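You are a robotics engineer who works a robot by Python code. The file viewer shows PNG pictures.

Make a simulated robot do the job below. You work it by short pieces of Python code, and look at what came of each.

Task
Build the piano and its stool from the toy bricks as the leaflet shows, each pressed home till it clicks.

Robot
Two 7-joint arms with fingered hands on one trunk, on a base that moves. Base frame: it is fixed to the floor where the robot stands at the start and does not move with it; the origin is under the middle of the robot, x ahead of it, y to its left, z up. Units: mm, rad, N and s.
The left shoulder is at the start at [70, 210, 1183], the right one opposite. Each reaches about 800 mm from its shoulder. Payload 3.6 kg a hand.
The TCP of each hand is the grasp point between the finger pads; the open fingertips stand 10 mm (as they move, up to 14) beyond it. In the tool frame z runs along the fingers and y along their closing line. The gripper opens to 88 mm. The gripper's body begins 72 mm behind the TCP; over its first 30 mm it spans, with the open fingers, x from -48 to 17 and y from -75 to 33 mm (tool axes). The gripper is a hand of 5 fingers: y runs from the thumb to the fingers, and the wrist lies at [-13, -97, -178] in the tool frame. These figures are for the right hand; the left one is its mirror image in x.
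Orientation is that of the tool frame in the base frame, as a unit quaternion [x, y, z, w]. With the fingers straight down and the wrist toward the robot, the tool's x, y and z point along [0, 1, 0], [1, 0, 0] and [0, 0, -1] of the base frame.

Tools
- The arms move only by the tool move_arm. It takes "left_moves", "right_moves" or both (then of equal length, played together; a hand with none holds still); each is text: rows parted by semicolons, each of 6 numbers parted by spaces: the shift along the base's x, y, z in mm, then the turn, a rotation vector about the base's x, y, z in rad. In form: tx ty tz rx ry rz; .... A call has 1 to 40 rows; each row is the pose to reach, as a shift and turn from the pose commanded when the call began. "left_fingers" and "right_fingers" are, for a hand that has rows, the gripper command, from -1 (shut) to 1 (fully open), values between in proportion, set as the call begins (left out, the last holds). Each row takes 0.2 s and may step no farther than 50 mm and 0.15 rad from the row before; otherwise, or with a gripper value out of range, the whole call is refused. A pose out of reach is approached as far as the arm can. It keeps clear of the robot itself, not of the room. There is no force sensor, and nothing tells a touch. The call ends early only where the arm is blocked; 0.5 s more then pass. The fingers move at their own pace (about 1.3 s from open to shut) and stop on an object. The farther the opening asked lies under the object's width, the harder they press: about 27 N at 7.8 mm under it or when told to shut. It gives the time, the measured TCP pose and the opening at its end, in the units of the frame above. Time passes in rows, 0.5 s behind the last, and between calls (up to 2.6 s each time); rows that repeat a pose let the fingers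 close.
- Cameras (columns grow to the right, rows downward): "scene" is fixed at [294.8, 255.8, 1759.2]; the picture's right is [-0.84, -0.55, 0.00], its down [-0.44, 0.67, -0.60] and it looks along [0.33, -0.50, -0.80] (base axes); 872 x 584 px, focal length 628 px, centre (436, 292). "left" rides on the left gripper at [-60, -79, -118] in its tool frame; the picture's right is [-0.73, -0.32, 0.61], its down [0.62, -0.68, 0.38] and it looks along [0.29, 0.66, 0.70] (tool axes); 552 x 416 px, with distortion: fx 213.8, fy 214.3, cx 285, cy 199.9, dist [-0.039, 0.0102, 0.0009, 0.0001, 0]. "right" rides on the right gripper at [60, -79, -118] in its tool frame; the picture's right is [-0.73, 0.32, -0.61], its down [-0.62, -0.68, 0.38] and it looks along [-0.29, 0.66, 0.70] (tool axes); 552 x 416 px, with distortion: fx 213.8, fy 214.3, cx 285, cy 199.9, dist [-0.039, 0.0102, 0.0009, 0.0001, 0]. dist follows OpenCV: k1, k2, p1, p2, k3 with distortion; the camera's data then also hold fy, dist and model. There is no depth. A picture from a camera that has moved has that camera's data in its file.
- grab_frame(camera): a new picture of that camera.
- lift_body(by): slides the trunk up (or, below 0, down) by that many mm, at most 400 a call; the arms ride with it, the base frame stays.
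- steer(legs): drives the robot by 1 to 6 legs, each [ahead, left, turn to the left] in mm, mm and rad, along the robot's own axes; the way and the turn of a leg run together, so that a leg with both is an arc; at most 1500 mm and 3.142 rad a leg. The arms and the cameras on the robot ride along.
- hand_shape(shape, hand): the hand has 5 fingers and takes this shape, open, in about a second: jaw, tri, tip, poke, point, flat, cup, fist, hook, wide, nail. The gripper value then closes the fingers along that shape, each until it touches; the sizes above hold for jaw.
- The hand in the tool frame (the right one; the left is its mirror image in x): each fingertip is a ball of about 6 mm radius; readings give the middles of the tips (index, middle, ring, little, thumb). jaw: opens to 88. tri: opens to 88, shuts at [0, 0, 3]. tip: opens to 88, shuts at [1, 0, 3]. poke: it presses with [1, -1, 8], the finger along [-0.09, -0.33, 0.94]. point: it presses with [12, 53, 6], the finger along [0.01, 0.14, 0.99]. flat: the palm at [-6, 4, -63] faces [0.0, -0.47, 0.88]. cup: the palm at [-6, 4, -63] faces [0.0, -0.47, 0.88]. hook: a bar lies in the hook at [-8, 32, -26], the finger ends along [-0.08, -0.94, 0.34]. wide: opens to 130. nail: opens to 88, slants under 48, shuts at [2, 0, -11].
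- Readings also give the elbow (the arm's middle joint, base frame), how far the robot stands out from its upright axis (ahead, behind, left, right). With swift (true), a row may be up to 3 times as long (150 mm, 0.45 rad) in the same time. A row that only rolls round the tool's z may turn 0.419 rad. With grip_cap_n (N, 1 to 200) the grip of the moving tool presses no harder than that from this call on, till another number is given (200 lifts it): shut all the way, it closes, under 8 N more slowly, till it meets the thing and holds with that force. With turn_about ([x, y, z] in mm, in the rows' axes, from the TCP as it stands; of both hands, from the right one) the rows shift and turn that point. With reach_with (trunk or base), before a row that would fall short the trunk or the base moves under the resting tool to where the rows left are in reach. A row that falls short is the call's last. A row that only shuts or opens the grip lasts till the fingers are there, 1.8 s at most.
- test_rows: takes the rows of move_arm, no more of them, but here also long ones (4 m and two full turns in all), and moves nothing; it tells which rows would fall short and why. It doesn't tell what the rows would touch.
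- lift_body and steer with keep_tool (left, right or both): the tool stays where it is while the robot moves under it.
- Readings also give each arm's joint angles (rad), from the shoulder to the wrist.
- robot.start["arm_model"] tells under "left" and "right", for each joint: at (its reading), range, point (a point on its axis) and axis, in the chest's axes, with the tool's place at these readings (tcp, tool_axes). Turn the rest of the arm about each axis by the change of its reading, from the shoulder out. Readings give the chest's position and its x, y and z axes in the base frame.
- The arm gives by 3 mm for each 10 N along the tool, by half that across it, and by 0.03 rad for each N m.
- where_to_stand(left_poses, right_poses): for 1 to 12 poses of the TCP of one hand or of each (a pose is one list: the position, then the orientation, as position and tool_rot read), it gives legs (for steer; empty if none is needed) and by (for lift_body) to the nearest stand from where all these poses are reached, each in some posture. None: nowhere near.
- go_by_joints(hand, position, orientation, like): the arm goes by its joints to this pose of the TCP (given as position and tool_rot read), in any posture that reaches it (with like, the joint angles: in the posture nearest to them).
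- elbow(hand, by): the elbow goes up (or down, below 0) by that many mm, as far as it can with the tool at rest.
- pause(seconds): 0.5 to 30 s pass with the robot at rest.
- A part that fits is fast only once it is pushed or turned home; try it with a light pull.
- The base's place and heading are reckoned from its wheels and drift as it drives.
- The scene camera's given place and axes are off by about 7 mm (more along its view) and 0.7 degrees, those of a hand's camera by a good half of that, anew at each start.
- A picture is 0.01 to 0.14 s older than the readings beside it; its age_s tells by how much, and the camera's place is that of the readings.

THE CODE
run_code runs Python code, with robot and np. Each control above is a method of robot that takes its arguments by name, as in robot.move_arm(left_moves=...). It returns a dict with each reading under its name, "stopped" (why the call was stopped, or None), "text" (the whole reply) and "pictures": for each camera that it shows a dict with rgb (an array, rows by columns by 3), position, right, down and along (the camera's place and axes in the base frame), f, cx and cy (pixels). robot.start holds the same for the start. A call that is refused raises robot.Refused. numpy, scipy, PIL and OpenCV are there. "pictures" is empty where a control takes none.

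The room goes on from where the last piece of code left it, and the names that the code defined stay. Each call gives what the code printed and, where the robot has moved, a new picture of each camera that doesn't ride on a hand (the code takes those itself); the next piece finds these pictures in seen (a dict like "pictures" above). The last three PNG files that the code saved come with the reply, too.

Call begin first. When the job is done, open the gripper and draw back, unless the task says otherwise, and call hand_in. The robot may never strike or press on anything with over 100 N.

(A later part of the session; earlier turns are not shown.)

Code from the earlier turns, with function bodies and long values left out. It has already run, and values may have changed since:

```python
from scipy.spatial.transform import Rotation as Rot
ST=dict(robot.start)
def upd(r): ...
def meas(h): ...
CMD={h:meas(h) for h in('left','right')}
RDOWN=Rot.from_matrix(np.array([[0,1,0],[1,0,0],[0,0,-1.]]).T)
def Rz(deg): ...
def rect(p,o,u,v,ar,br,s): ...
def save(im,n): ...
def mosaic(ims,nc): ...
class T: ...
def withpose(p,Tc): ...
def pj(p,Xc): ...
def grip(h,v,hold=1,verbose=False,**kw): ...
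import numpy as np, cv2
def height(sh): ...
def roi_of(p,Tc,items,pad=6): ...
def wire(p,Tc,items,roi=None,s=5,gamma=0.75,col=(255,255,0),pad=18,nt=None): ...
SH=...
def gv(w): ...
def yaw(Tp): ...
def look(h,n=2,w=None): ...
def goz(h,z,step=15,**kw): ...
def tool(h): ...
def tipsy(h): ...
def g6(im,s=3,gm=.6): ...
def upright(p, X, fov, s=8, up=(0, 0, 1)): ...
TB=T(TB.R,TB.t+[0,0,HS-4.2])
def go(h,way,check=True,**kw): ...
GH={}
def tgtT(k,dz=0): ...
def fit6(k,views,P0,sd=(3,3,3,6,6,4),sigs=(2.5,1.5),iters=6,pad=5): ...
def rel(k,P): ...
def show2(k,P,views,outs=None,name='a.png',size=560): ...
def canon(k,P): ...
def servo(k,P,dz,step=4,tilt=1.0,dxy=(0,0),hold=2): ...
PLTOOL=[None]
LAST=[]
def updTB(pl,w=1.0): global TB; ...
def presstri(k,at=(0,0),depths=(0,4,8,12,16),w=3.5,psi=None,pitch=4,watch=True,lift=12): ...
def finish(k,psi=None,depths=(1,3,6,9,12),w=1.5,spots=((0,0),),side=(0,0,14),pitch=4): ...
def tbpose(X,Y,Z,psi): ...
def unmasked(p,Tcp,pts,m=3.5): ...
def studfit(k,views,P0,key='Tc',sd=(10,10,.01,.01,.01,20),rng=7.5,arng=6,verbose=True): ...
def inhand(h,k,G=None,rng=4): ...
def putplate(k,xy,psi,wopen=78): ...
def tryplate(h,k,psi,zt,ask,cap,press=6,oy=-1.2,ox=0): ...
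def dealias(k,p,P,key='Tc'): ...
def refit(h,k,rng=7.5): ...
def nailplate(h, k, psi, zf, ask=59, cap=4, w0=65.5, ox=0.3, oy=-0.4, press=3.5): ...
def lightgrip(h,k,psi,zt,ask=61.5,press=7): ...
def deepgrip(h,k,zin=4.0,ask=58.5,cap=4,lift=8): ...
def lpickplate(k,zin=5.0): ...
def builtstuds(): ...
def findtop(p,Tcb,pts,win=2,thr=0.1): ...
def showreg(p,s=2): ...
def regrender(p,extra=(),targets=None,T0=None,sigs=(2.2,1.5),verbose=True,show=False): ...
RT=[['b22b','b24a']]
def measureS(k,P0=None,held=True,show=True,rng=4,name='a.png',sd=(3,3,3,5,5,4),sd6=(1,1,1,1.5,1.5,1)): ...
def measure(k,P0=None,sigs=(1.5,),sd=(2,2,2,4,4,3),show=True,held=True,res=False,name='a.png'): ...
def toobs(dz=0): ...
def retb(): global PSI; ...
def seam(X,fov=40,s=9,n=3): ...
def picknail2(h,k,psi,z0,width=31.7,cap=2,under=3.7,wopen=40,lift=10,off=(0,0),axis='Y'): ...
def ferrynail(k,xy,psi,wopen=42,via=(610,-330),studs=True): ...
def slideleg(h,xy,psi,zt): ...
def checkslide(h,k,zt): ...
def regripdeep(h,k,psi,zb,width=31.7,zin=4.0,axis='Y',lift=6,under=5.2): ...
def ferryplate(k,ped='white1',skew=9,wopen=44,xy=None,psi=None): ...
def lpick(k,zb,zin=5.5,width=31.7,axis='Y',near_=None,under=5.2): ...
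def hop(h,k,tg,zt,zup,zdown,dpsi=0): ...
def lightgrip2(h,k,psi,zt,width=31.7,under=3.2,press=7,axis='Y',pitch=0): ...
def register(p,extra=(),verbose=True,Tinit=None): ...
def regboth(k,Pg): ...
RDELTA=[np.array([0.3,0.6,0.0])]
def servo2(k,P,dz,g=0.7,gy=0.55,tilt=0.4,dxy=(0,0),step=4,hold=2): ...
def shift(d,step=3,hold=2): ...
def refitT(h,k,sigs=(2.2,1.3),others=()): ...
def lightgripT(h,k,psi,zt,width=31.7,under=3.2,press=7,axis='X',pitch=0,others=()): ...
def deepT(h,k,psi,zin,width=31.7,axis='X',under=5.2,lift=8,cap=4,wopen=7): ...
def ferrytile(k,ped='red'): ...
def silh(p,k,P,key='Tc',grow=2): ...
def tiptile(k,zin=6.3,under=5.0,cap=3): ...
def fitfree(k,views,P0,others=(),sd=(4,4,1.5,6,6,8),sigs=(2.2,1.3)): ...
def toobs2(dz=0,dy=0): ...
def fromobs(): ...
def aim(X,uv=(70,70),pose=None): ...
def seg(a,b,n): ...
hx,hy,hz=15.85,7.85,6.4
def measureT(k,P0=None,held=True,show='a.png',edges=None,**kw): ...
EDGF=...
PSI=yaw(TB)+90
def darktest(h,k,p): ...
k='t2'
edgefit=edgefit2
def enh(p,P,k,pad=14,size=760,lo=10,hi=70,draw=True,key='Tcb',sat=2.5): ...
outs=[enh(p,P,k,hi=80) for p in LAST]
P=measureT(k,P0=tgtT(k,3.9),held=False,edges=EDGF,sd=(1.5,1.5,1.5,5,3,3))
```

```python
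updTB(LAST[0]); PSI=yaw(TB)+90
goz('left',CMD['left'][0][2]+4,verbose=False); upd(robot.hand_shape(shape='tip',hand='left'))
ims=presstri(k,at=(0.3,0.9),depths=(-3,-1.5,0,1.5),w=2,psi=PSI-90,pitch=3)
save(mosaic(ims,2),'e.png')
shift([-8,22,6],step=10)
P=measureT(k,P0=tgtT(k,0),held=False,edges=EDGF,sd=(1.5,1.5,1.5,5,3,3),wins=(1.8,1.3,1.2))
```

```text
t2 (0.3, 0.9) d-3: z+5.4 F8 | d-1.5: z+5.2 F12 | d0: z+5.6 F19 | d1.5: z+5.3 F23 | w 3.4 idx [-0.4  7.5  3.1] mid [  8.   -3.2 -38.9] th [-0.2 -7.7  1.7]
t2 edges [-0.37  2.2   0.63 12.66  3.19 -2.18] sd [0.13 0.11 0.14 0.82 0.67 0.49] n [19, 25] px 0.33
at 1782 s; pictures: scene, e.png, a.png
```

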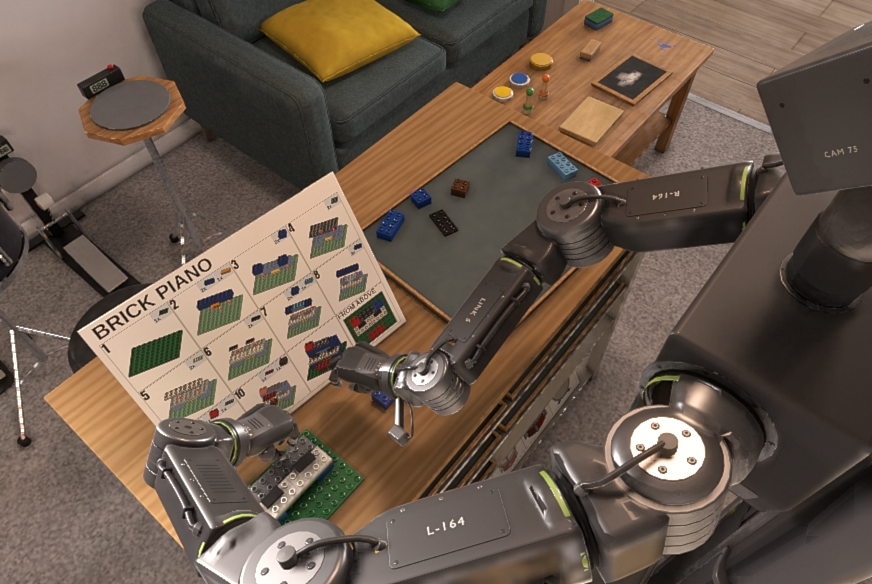

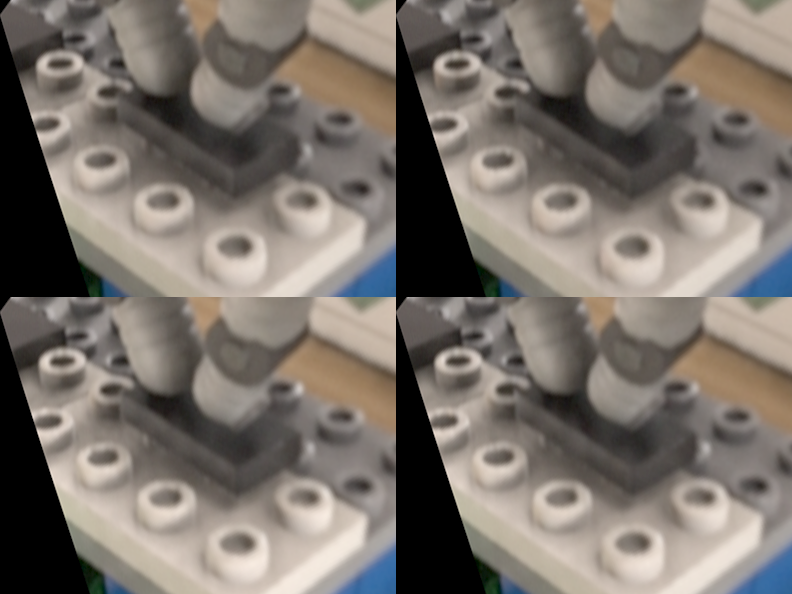

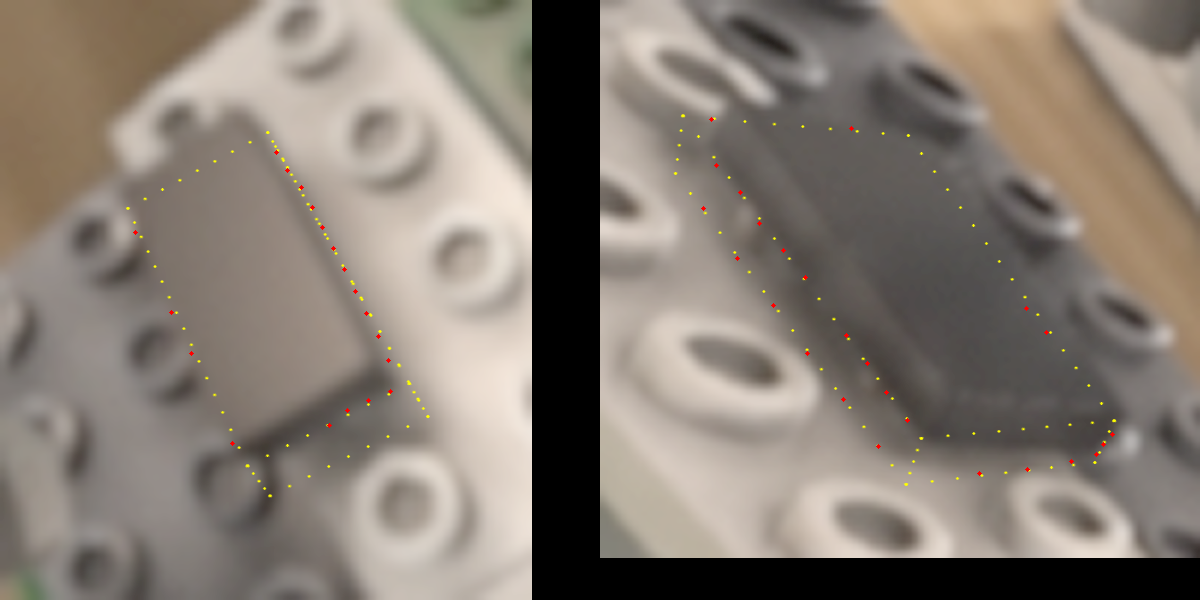

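```python
P0=T(Rz(-3),tgtT(k).t+[0.8,0.8,4.5])
P=edgefit(k,LAST,P0,edges=EDGF,sd=(1.5,1.5,1,4,3,4),wins=(2,1.5,1.2))
for p in LAST: p['mask']=p['mask']
P6,s,rms,_=fit6(k,LAST,P,sd=(1,1,1,3,2,3),sigs=(1.5,1.1)); print(rel(k,P6),s,rms)
outs=[enh(p,P,k,hi=110,sat=1.5) for p in LAST]; save(mosaic([o[0] for o in outs],2),'e.png')
```

```text
t2 edges [ 0.49  0.82  3.45 -2.9  -1.37 -5.03] sd [0.1  0.14 0.12 0.61 0.42 0.6 ] n [13, 33] px 0.29
[ 1.19  1.15  3.84 -0.75 -0.98 -6.52] [0.1  0.1  0.11 0.89 0.35 0.33] [9.6, 6.6]
at 1782 s; pictures: a.png, e.png
```

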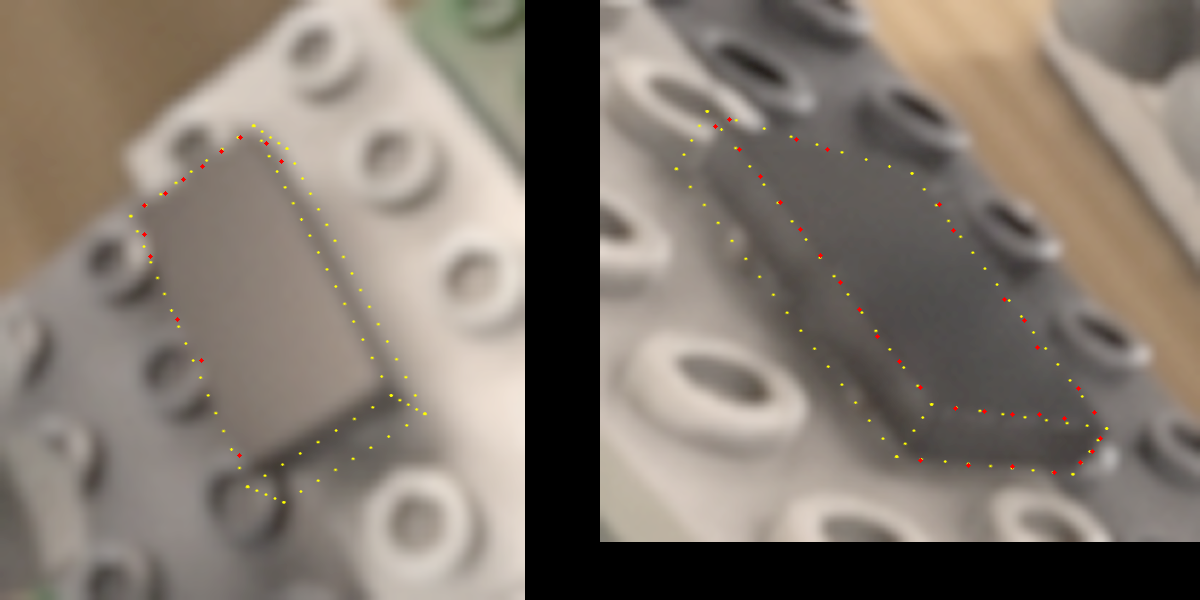

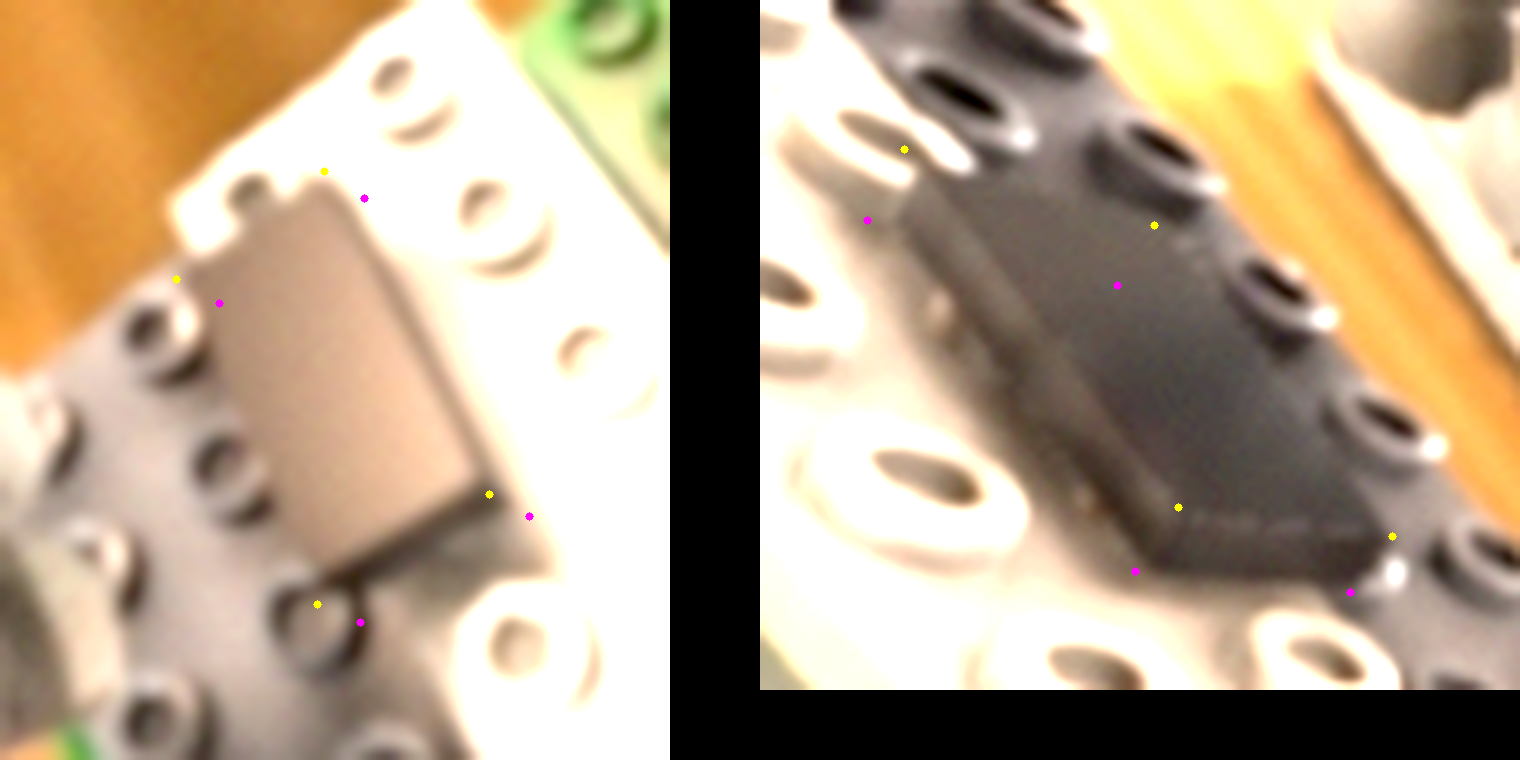

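```python
Pt=T(Rz(-6.3),tgtT(k).t+[1.3,1.15,4.3])
fromobs()
goz('left',CMD['left'][0][2]+15,verbose=False); upd(robot.hand_shape(shape='tri',hand='left'))
go('left',[tbpose(112.6,72.9,66,PSI)],fingers=gv(23),hold=2,grip_cap_n=3,verbose=False)
toobs(26); RT[0]=['b22b','grey2','white2']
P=measure(k,P0=Pt,held=False,sigs=(1.5,1.1),sd=(1,1,.7,2,2,2)); print(tipsy('left'),PLTOOL[0])
```

```text
t2 off [ 1.14  0.74  4.05 -1.56 -0.38 -5.17] sd [0.3  0.11 0.17 0.5  0.29 0.26] rms [6.1, 4.7] studs 41 18 cmd-true [ 0.42  0.86 -0.83]
w 23.3 idx [-7.2 17.   2.4] mid [ 7.7 18.5  4.1] th [ -0.3 -18.2   2. ] T(t=[112.18  72.04  66.83], ypr=[179.94   0.12 179.99])
at 1795 s; pictures: scene, a.png
```

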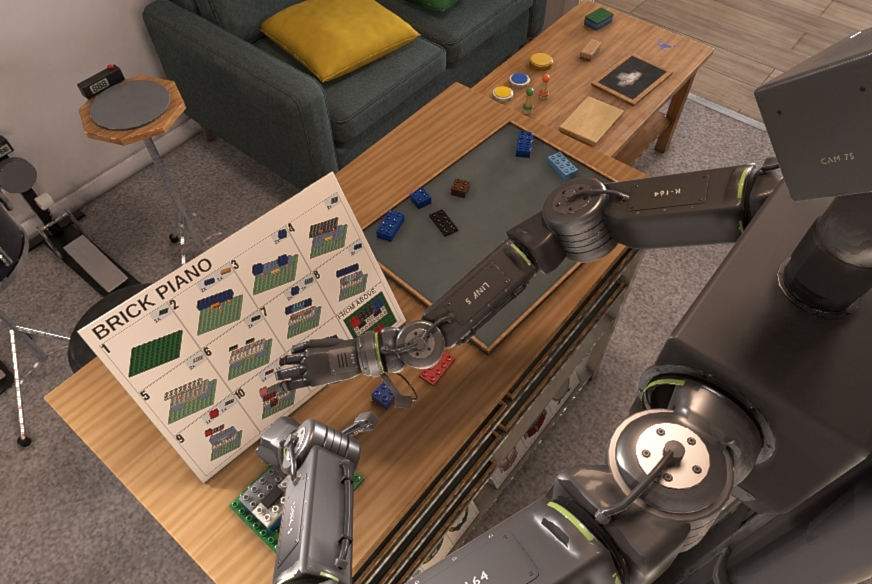

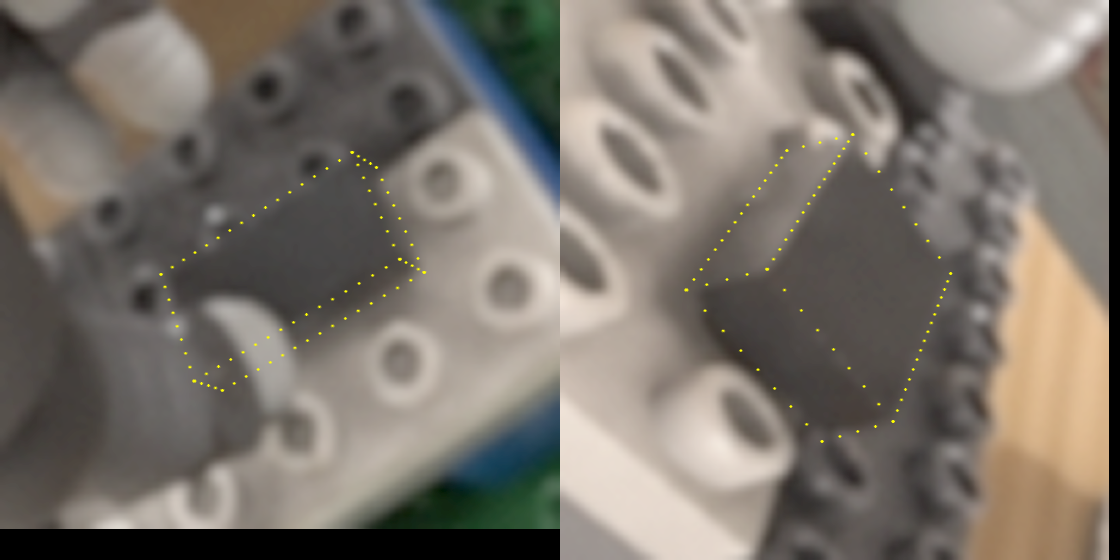

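```python
shift([0.4,0.3,-16],step=5,hold=1); shift([0,0,-6.6],step=2.2,hold=1); print('err',meas('left')[0]-CMD['left'][0])
grip('left',gv(13),hold=4,grip_cap_n=3); print(tipsy('left'))
P=measure(k,P0=T(Rz(-1),tgtT(k).t+[1.0,0.2,4.1]),sigs=(1.5,1.1),sd=(1,1,.7,3,2,3)); print(PLTOOL[0])
```

```text
err [-0.07  0.35 -1.2 ]
w 14.5 idx [-6.7 11.5  3.1] mid [ 7.1 10.8  2.8] th [  0.1 -11.8   1.9]
t2 off [-0.71 -2.96  3.38  2.13 -1.67  3.08] sd [0.28 0.23 0.21 1.28 0.63 0.8 ] rms [14.6, 16.6] studs 38 8 cmd-true [ 0.57  3.96 -0.74]
T(t=[112.43  69.24  44.14], ypr=[179.17   0.12 179.93])
at 1799 s; pictures: scene, a.png
```

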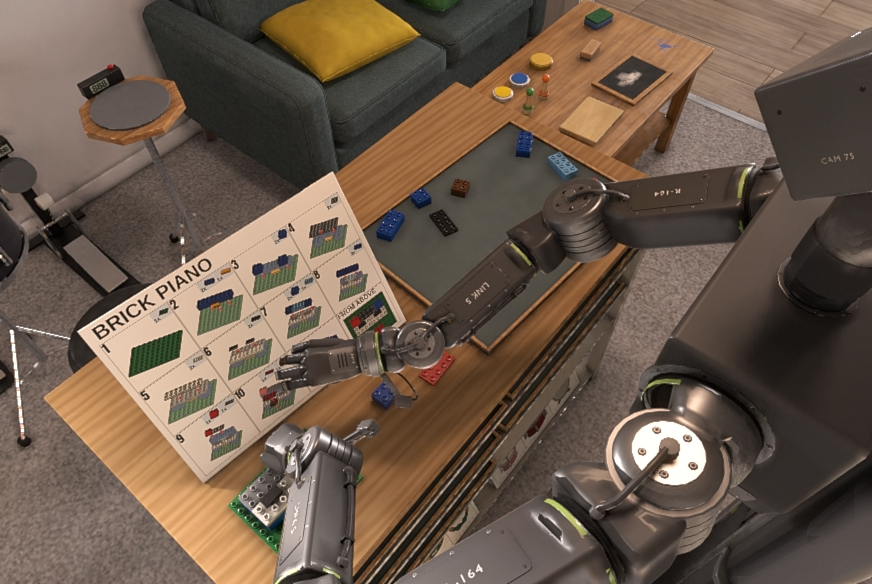

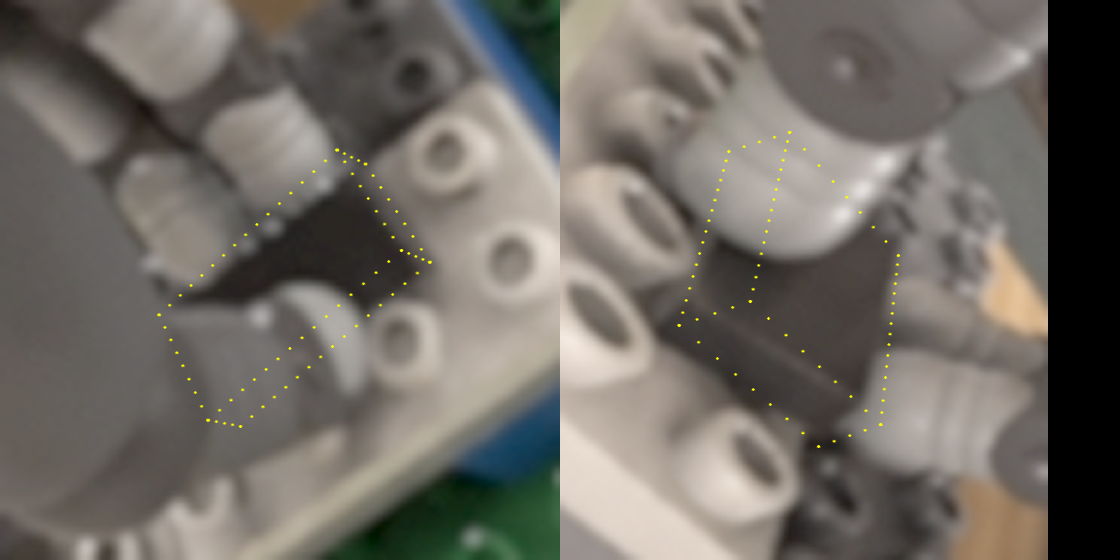

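```python
updTB(LAST[0]); PSI=yaw(TB)+90; print(TB)
RDELTA[0]=np.array([1.2,1.2,-0.6])
def tightT(p):
    I=cv2.GaussianBlur(p['rgb'].astype(np.float32),(0,0),0.7).mean(2); return I
pl,pr=regboth(k,T(t=tgtT(k).t+[0.5,-3.5,4])); LAST[:]=[pl,pr]; print(len(pl['obs']),len(pr['obs']),RDELTA)
EDGA={'left':seg((-6,hy,hz),(-2,hy,hz),2)+seg((12,hy,hz),(15,hy,hz),2)+seg((hx,-6,hz),(hx,6,hz),7)+seg((10,-hy,0),(15,-hy,0),4),
      'right':seg((hx,-6.5,0),(hx,-1,0),5)+seg((hx,-hy,1),(hx,-hy,5),3)+seg((-14,hy,hz),(-8,hy,hz),3)+seg((-hx,3,hz),(-hx,6.5,hz),3)}
P=T(Rz(0),tgtT(k).t+[0.6,-3.6,4.0])
outs=[enh(p,P,k,hi=90,sat=1.5) for p in LAST]; save(mosaic([o[0] for o in outs],2),'e.png'); print([o[1:] for o in outs],[o[0].shape for o in outs])
```

```text
T(t=[595.56 202.79 828.2 ], ypr=[-95.2   0.    0. ])
38 7 [array([-0.17,  1.2 , -0.61])]
[((260, 203, 338, 279), 9.743589743589743), ((56, 79, 138, 170), 8.351648351648352)] [(741, 760, 3), (760, 685, 3)]
at 1799 s; pictures: e.png
```

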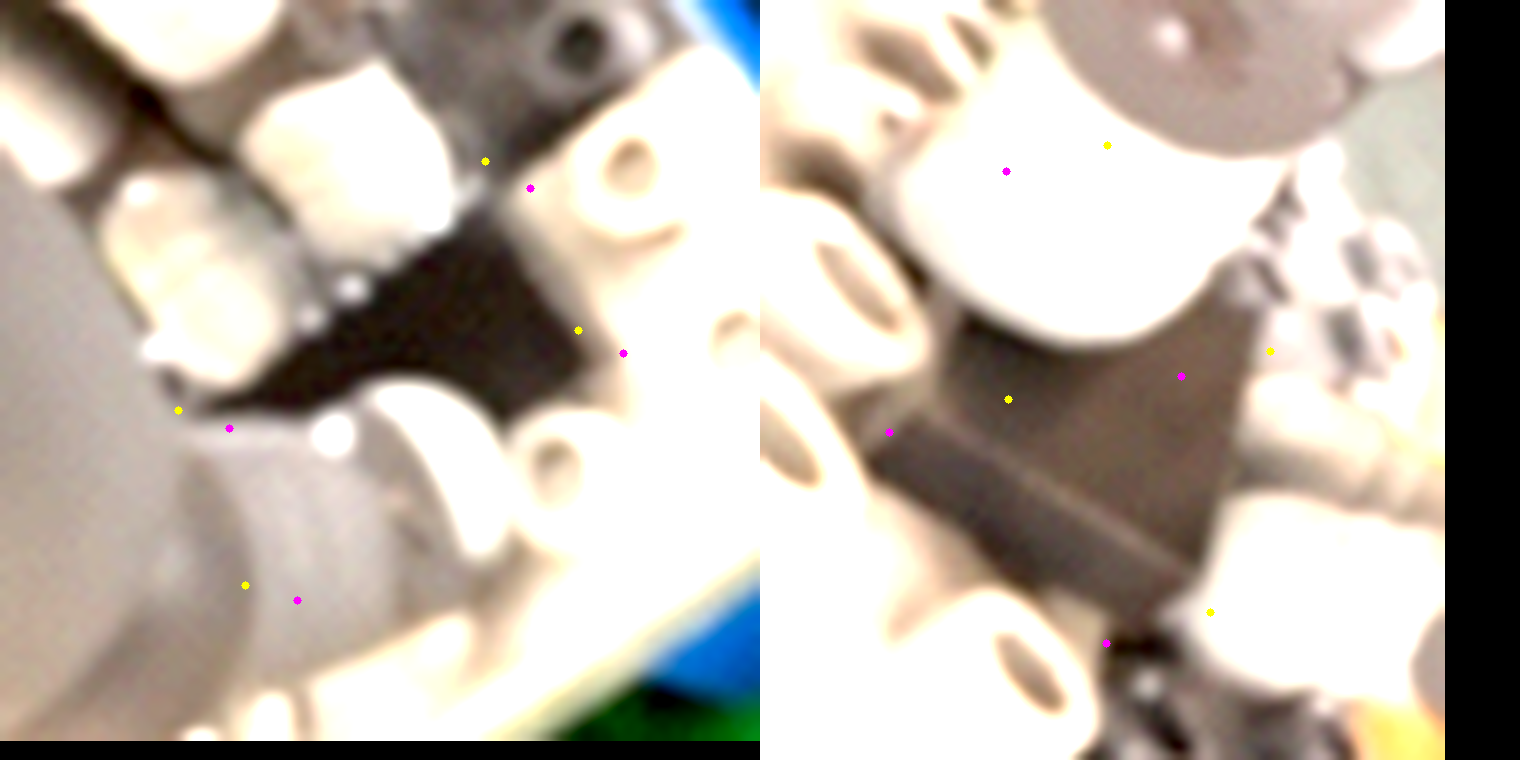

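```python
import inspect
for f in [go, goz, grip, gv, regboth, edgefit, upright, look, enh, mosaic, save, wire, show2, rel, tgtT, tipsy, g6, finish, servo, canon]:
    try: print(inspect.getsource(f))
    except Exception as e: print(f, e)
print(EDGF)
pl=look('left',3); pr=look('right',3)
c=TB(np.array([112,70,35.]))
a=upright(pl,c,50,9); b=upright(pr,c,50,9)
save(mosaic([g6(a,1),g6(b,1)],2),'a.png')
```

```text
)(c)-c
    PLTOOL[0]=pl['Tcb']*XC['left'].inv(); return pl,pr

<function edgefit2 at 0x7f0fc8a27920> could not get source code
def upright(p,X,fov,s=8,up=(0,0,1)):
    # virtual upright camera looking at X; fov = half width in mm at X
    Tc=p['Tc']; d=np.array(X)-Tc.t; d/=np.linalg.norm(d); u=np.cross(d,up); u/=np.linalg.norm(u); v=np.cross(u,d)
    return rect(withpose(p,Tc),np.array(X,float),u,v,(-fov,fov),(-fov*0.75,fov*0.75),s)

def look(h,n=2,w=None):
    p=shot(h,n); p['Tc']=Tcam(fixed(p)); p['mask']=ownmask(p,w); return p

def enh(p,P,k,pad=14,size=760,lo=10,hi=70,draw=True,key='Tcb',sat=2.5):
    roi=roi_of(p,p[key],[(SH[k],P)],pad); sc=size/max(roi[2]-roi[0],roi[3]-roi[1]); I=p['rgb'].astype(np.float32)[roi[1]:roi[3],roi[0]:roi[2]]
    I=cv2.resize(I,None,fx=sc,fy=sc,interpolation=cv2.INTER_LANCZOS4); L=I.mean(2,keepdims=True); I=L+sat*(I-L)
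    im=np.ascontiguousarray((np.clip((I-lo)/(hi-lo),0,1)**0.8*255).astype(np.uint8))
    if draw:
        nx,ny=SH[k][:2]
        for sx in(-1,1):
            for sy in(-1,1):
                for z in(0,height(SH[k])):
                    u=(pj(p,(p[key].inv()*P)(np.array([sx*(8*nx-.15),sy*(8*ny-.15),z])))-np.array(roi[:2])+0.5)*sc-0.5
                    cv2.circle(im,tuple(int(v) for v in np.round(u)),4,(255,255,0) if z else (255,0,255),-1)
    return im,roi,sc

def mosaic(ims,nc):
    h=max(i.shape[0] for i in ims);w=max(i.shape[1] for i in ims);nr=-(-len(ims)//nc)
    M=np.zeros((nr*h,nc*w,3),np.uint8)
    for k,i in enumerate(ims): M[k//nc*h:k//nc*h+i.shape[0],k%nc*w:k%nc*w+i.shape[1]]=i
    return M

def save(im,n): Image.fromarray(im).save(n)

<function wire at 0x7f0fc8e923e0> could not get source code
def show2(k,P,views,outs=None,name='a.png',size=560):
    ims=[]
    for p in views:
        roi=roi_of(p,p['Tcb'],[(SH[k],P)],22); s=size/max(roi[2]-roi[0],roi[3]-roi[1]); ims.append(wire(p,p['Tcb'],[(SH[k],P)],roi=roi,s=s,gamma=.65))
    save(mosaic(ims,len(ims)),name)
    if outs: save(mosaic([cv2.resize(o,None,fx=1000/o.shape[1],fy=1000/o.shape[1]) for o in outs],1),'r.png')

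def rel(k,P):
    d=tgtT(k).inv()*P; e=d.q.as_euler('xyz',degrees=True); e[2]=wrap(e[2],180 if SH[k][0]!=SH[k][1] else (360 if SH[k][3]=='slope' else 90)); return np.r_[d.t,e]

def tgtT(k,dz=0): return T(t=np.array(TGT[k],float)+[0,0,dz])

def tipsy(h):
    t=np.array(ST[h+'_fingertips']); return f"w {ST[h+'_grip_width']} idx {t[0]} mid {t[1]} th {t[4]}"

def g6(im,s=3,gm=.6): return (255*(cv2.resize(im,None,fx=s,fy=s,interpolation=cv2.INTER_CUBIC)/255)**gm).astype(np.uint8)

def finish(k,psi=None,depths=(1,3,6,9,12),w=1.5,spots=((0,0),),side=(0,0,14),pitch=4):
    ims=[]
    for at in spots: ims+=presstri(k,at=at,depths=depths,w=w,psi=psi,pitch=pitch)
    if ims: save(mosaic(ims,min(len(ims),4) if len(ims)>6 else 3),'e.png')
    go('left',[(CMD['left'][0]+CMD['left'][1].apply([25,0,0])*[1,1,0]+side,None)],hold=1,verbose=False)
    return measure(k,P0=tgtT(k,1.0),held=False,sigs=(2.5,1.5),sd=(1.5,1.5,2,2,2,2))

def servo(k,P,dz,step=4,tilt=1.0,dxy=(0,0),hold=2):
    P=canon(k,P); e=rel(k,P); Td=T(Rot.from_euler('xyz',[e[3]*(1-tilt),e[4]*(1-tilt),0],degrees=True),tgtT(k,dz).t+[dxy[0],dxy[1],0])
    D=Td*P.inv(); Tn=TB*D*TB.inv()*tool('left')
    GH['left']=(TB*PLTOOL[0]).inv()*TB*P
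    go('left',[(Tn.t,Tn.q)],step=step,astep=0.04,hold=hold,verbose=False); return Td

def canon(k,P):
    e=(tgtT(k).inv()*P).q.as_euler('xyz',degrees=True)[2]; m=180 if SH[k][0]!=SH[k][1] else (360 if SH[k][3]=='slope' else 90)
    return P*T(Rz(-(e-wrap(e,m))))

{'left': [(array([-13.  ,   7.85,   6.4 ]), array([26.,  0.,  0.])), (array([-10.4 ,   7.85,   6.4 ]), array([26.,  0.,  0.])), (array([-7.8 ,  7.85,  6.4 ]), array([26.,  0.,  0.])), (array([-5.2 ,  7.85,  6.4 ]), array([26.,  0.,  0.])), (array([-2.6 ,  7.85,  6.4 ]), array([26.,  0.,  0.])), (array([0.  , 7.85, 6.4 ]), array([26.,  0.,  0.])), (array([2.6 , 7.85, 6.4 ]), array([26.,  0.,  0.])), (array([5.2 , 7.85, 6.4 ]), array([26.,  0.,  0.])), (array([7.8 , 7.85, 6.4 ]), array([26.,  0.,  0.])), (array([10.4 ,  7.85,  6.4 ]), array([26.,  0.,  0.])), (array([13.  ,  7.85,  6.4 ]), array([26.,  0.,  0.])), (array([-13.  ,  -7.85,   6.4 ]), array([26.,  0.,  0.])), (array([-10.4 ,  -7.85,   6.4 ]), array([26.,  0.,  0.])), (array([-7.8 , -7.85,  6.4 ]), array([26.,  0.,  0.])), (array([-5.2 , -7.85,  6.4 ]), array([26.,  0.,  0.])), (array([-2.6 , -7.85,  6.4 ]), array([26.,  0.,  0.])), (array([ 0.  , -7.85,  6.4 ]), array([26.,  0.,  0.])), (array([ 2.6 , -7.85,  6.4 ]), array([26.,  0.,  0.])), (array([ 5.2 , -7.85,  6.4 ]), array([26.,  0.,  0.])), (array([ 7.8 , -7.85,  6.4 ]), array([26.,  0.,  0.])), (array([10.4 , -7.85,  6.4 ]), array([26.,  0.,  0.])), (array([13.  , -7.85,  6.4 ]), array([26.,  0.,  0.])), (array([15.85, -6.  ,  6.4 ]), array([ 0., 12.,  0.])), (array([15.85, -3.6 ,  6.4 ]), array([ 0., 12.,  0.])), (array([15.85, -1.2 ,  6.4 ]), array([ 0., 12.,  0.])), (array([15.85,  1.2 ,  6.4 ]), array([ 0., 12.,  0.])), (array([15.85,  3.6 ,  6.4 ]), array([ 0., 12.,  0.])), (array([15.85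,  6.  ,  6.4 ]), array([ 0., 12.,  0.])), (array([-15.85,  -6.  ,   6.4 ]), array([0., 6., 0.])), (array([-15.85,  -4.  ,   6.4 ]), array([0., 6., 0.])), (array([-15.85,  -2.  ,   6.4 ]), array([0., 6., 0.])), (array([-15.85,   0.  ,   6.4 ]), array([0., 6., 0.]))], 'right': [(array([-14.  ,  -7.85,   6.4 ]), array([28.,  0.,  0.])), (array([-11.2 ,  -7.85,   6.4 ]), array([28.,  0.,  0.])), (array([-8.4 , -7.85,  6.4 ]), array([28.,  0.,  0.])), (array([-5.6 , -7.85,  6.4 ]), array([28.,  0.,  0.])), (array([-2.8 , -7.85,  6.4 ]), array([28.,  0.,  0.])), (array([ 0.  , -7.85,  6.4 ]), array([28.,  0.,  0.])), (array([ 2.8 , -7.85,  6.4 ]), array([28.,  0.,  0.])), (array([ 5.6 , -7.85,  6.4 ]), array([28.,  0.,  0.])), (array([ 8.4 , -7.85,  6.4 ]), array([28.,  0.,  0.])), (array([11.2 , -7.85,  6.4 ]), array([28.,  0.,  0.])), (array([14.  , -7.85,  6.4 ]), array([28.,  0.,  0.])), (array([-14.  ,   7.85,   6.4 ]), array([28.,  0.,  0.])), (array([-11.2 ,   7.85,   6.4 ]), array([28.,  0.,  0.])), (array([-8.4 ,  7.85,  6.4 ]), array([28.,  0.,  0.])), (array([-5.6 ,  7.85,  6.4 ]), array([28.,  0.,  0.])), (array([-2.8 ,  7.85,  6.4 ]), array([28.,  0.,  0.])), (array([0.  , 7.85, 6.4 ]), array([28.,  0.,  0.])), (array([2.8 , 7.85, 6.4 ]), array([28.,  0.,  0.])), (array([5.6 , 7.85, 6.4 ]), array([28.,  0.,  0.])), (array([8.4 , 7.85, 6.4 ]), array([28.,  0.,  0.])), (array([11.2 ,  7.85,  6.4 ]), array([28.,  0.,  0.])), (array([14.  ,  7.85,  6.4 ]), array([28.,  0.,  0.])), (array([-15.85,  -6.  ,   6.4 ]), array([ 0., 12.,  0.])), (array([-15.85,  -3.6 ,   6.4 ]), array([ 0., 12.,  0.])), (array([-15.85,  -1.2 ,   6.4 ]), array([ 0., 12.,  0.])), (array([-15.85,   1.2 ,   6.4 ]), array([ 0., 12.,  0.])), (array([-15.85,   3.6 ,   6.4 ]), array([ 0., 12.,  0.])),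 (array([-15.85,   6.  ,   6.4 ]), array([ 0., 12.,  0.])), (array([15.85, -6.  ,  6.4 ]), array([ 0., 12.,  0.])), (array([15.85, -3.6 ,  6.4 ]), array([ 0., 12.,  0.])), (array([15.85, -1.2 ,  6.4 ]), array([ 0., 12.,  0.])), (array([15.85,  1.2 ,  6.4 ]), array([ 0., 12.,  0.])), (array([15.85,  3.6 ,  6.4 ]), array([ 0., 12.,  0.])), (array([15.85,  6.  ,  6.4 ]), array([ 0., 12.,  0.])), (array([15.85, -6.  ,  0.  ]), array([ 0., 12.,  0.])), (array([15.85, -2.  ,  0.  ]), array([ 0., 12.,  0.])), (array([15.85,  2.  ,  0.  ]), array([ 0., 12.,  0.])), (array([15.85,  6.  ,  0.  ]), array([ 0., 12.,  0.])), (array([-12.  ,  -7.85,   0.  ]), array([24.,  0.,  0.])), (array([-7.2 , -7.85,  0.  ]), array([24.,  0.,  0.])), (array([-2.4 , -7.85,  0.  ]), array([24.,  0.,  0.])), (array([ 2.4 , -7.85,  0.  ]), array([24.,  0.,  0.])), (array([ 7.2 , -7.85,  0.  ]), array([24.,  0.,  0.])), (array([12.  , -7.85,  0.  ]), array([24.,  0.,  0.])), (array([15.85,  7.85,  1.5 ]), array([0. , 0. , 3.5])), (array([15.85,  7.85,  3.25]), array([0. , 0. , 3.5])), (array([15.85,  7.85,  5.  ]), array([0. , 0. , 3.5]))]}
at 1799 s; pictures: a.png
```

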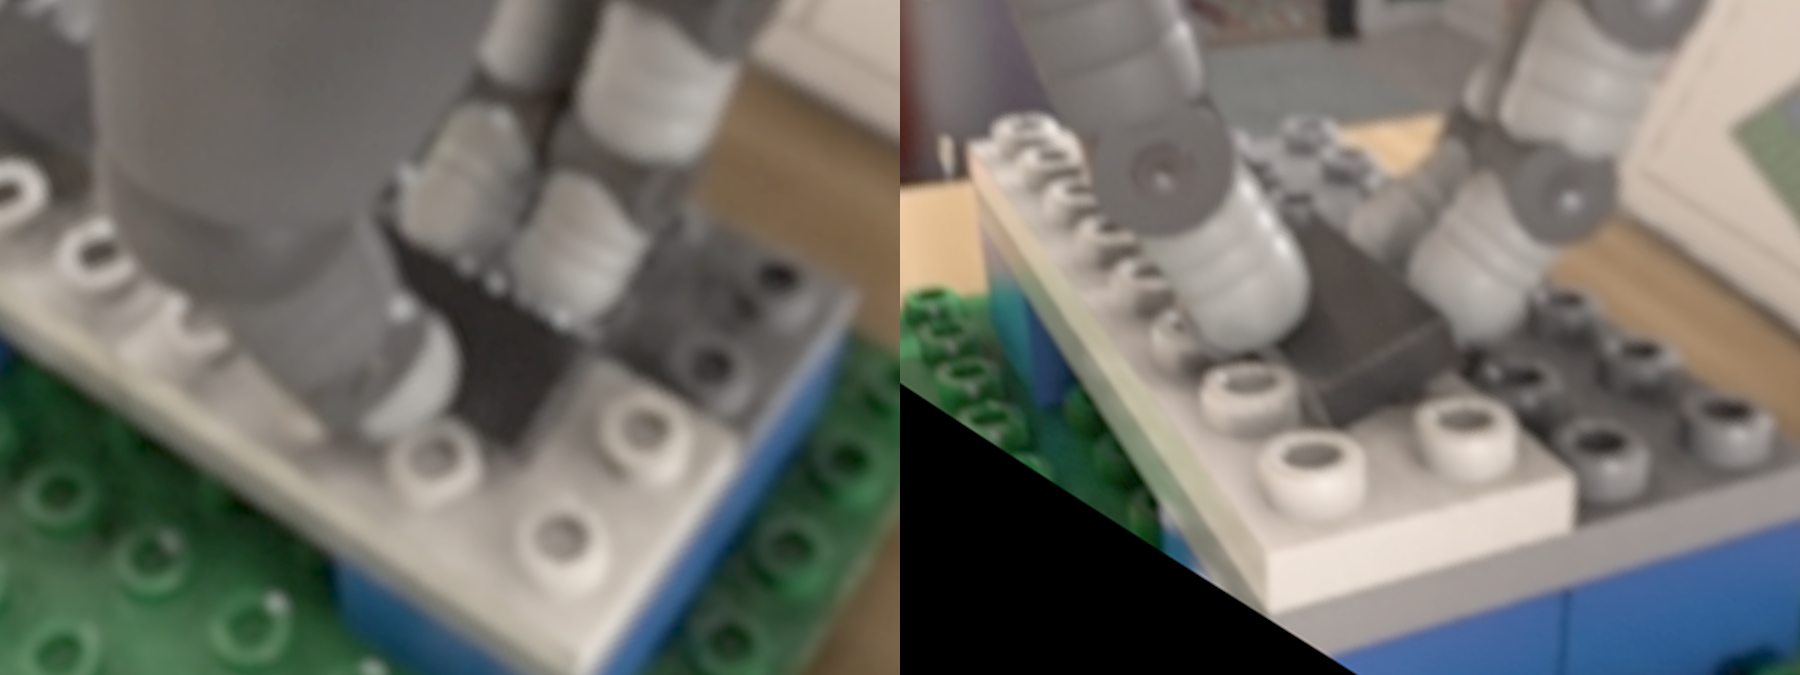

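```python
print(tipsy('left'))
tips=np.array(ST['left_fingertips'])
Tt=PLTOOL[0]
print('tool in TB',Tt.t, (TB.inv()*tool('left')).t)
def stretch(im,lo=20,hi=130):
    return (np.clip((im.astype(float)-lo)/(hi-lo),0,1)**0.8*255).astype(np.uint8)
pl=look('left',6); pr=look('right',6)
c=TB(np.array([116,70,37.]))
a=upright(pl,c,28,16); b=upright(pr,c,28,16)
save(mosaic([stretch(a,10,110),stretch(b,10,110)],2),'a.png')
```

```text
w 14.5 idx [-6.7 11.5  3.1] mid [ 7.1 10.8  2.8] th [  0.1 -11.8   1.9]
tool in TB [112.43  69.24  44.13] [112.53  69.29  43.4 ]
at 1799 s; pictures: a.png
```

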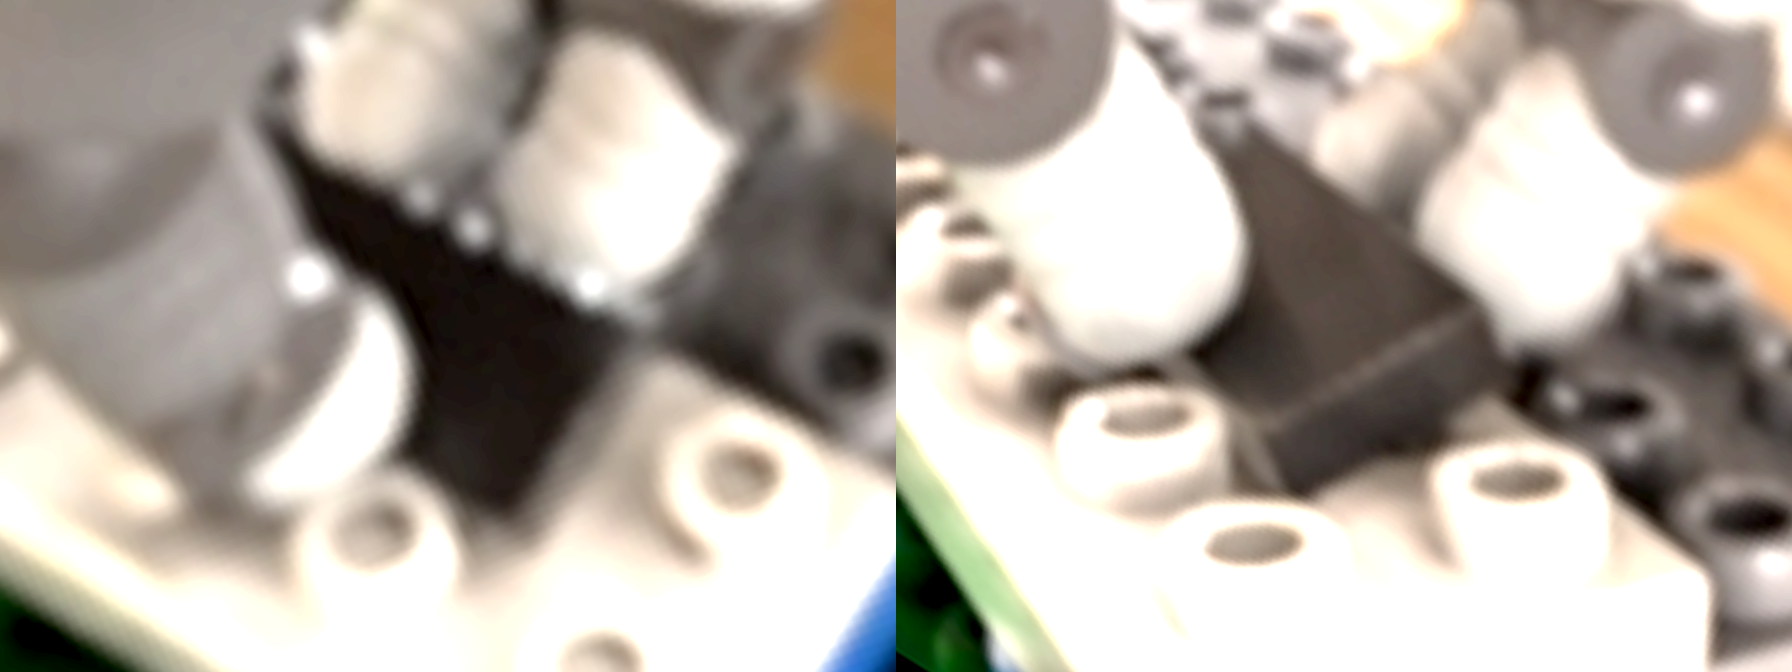

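```python
P0=T(Rot.from_euler('x',19,degrees=True),np.array([112,69.4,32+2.55]))
pl,pr=regboth(k,P0)
def upb(p,X,fov,s):
    # upright view in the TB frame; returns image and a function pixel->ray, point->pixel
    Tc=p['Tcb']; X=np.array(X,float); d=X-Tc.t; d/=np.linalg.norm(d); u=np.cross(d,[0,0,1]); u/=np.linalg.norm(u); v=np.cross(u,d)
    im=rect(withpose(p,Tc),X,u,v,(-fov,fov),(-fov*0.75,fov*0.75),s)
    def pr_(Y):
        Y=np.atleast_2d(Y); r=Y-Tc.t; r=r*(((X-Tc.t)@d)/(r@d))[:,None]+Tc.t-X
        return np.c_[(r@u+fov)*s,(0.75*fov-r@v)*s]
    return im,pr_
def boxpts(k):
    nx,ny=SH[k][:2]; return np.array([[sx*(8*nx-.15),sy*(8*ny-.15),z] for z in(0,height(SH[k])) for sx,sy in((-1,-1),(1,-1),(1,1),(-1,1))])
def drawbox(im,f,P,k,col=(255,255,0)):
    im=np.ascontiguousarray(im); q=f(P(boxpts(k)))
    for a,b in [(0,1),(1,2),(2,3),(3,0),(4,5),(5,6),(6,7),(7,4),(0,4),(1,5),(2,6),(3,7)]:
        cv2.line(im,tuple(int(v) for v in q[a]),tuple(int(v) for v in q[b]),col,1,cv2.LINE_AA)
    return im
def view2(k,P,pl,pr,X=None,fov=28,s=16,lo=10,hi=110,name='a.png',draw=True):
    X=P.t+[3,0,3] if X is None else X; ims=[]; fs=[]
    for p in(pl,pr):
        im,f=upb(p,X,fov,s); im=stretch(im,lo,hi); ims.append(drawbox(im,f,P,k) if draw else im); fs.append(f)
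    save(mosaic(ims,2),name); return fs
fs=view2(k,P0,pl,pr,X=[116,70,37])
print(len(pl['obs']),len(pr['obs']),PLTOOL[0].t)
```

```text
38 7 [112.44  69.25  44.12]
at 1799 s; pictures: a.png
```

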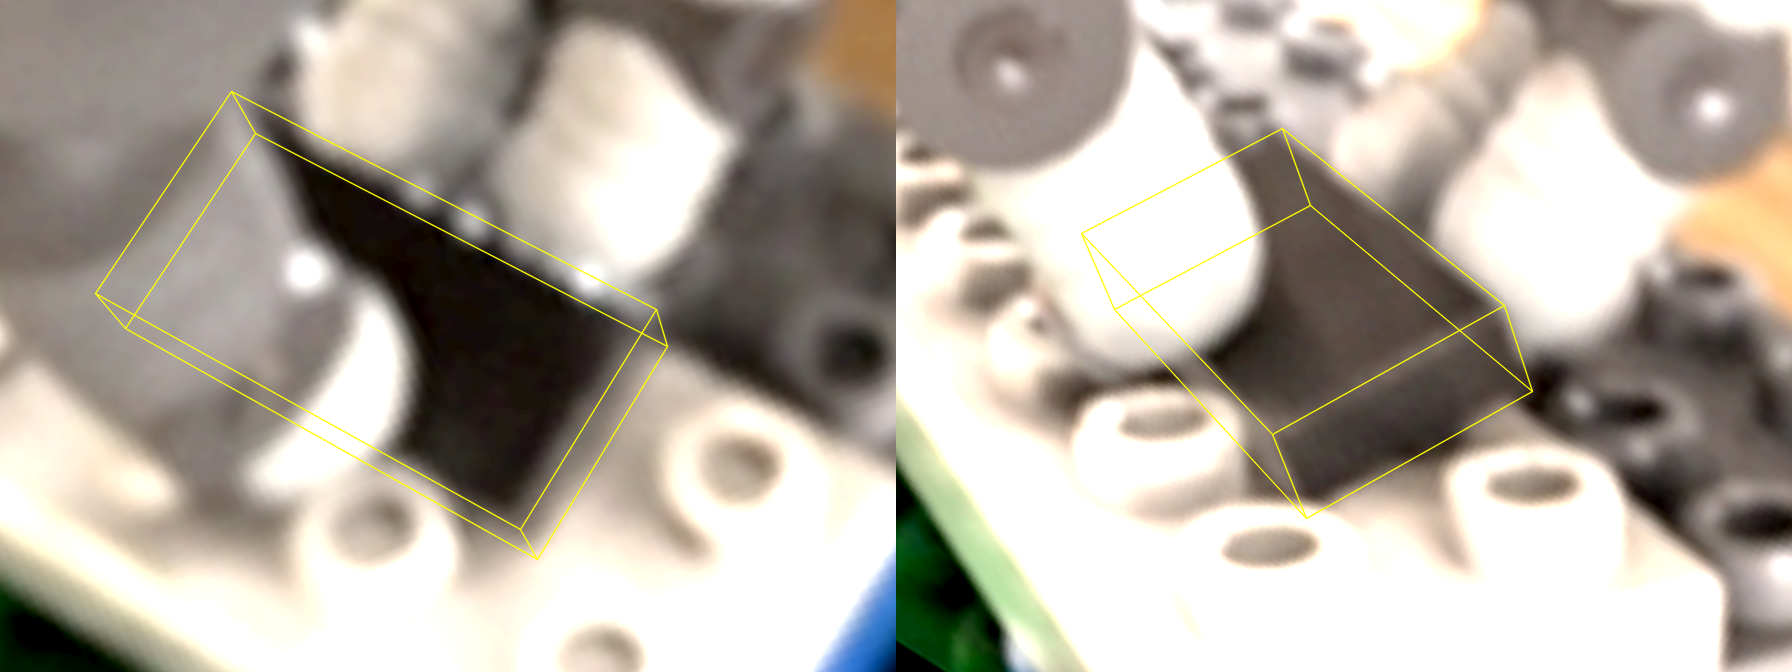

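```python
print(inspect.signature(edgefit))
P1=T(Rot.from_euler('x',19,degrees=True),np.array([111.2,69.2,32+2.9]))
P=edgefit(k,[pl,pr],P1,edges=EDGF,show='b.png')
print(rel(k,P)); fs=view2(k,P,pl,pr,X=[116,70,37],hi=160)
```

```text
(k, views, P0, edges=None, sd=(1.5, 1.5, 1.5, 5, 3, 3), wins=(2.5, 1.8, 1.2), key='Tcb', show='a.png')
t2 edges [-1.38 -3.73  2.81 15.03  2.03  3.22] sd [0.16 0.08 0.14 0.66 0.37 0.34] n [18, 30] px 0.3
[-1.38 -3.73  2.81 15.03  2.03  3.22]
at 1799 s; pictures: b.png, a.png
```

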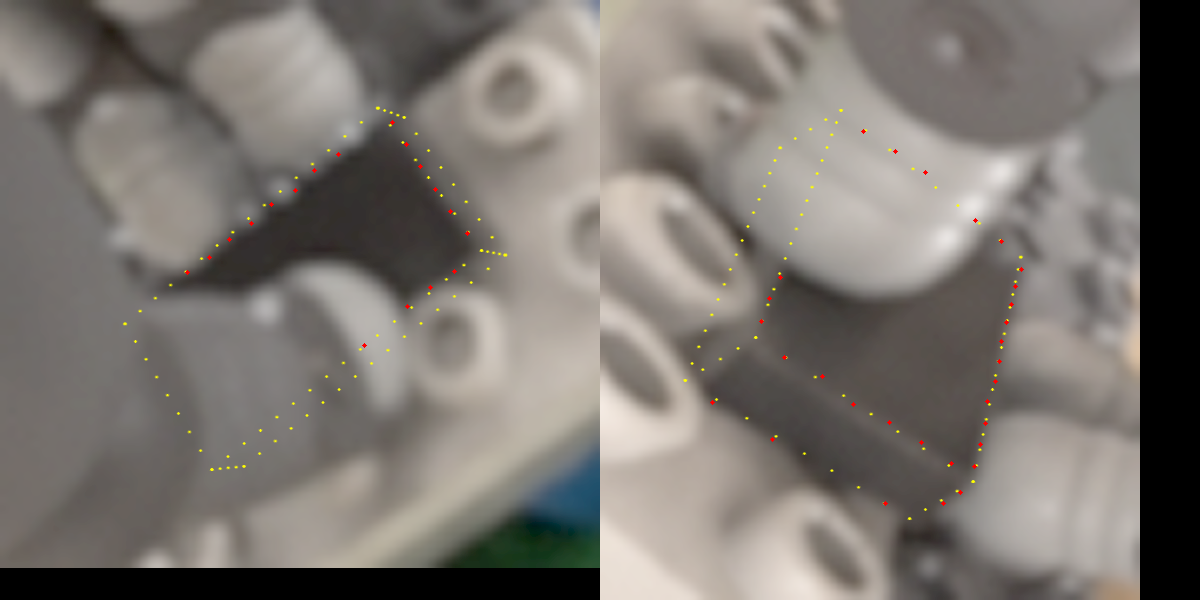

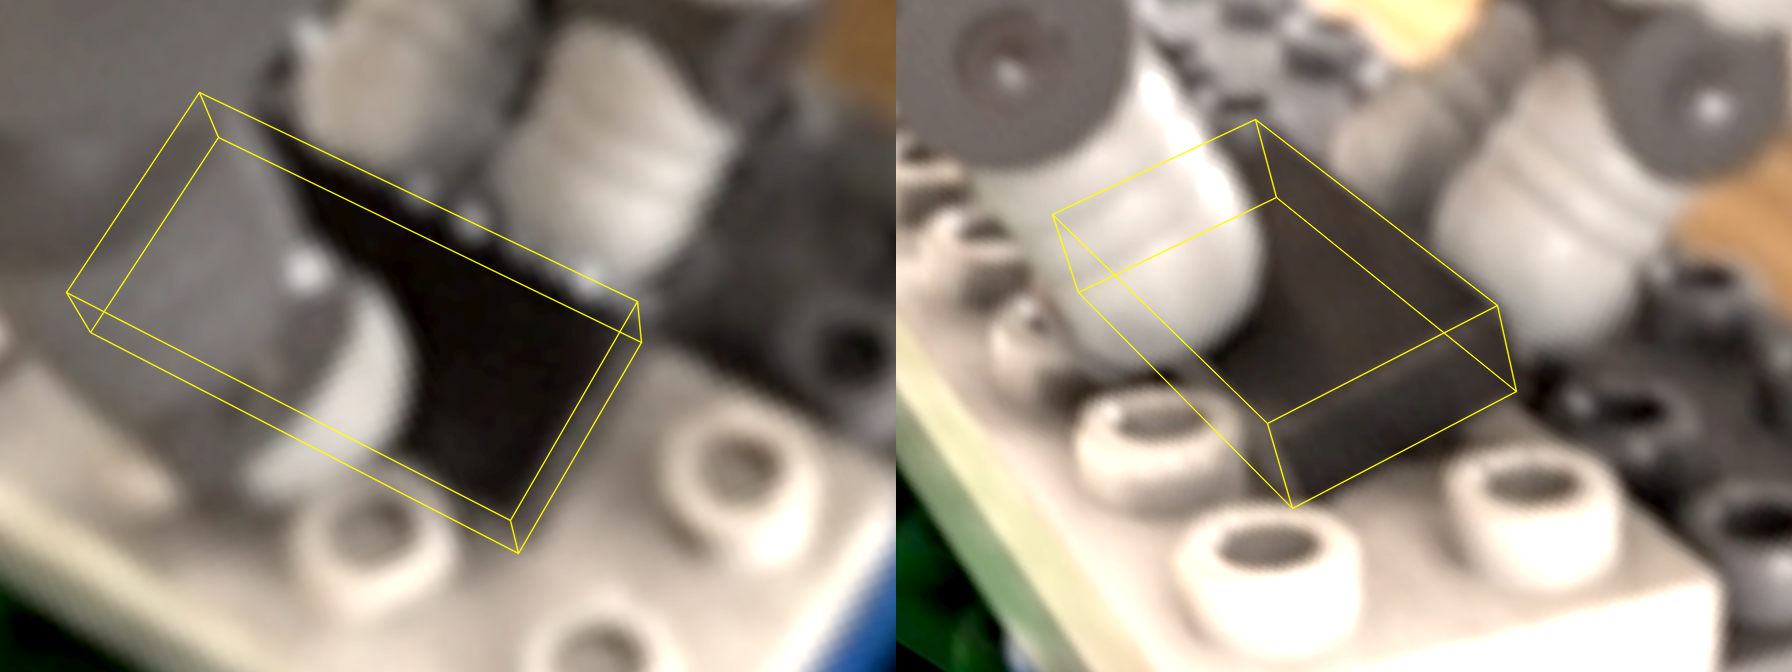

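```python
def mt(P,X=None,hi=160,**kw):
    global pl,pr
    pl,pr=regboth(k,P); Q=edgefit(k,[pl,pr],P,edges=EDGF,show=None,**kw); LAST[:]=[pl,pr]
    view2(k,Q,pl,pr,X=X or [116,72,37],hi=hi); print('tool',PLTOOL[0].t,tipsy('left')); return Q
shift([0.7,2.0,0.6],step=1)
P=mt(T(t=[0.5,1.5,0.2])*P)
```

```text
t2 edges [-2.7  -2.15  2.21  7.79  3.35  4.68] sd [0.16 0.11 0.16 0.79 0.45 0.45] n [14, 28] px 0.21
tool [112.82  71.17  44.78] w 13.5 idx [-7.2 12.7  3. ] mid [ 6.1 12.1  4. ] th [  1.1 -13.3   3. ]
at 1800 s; pictures: scene, a.png
```

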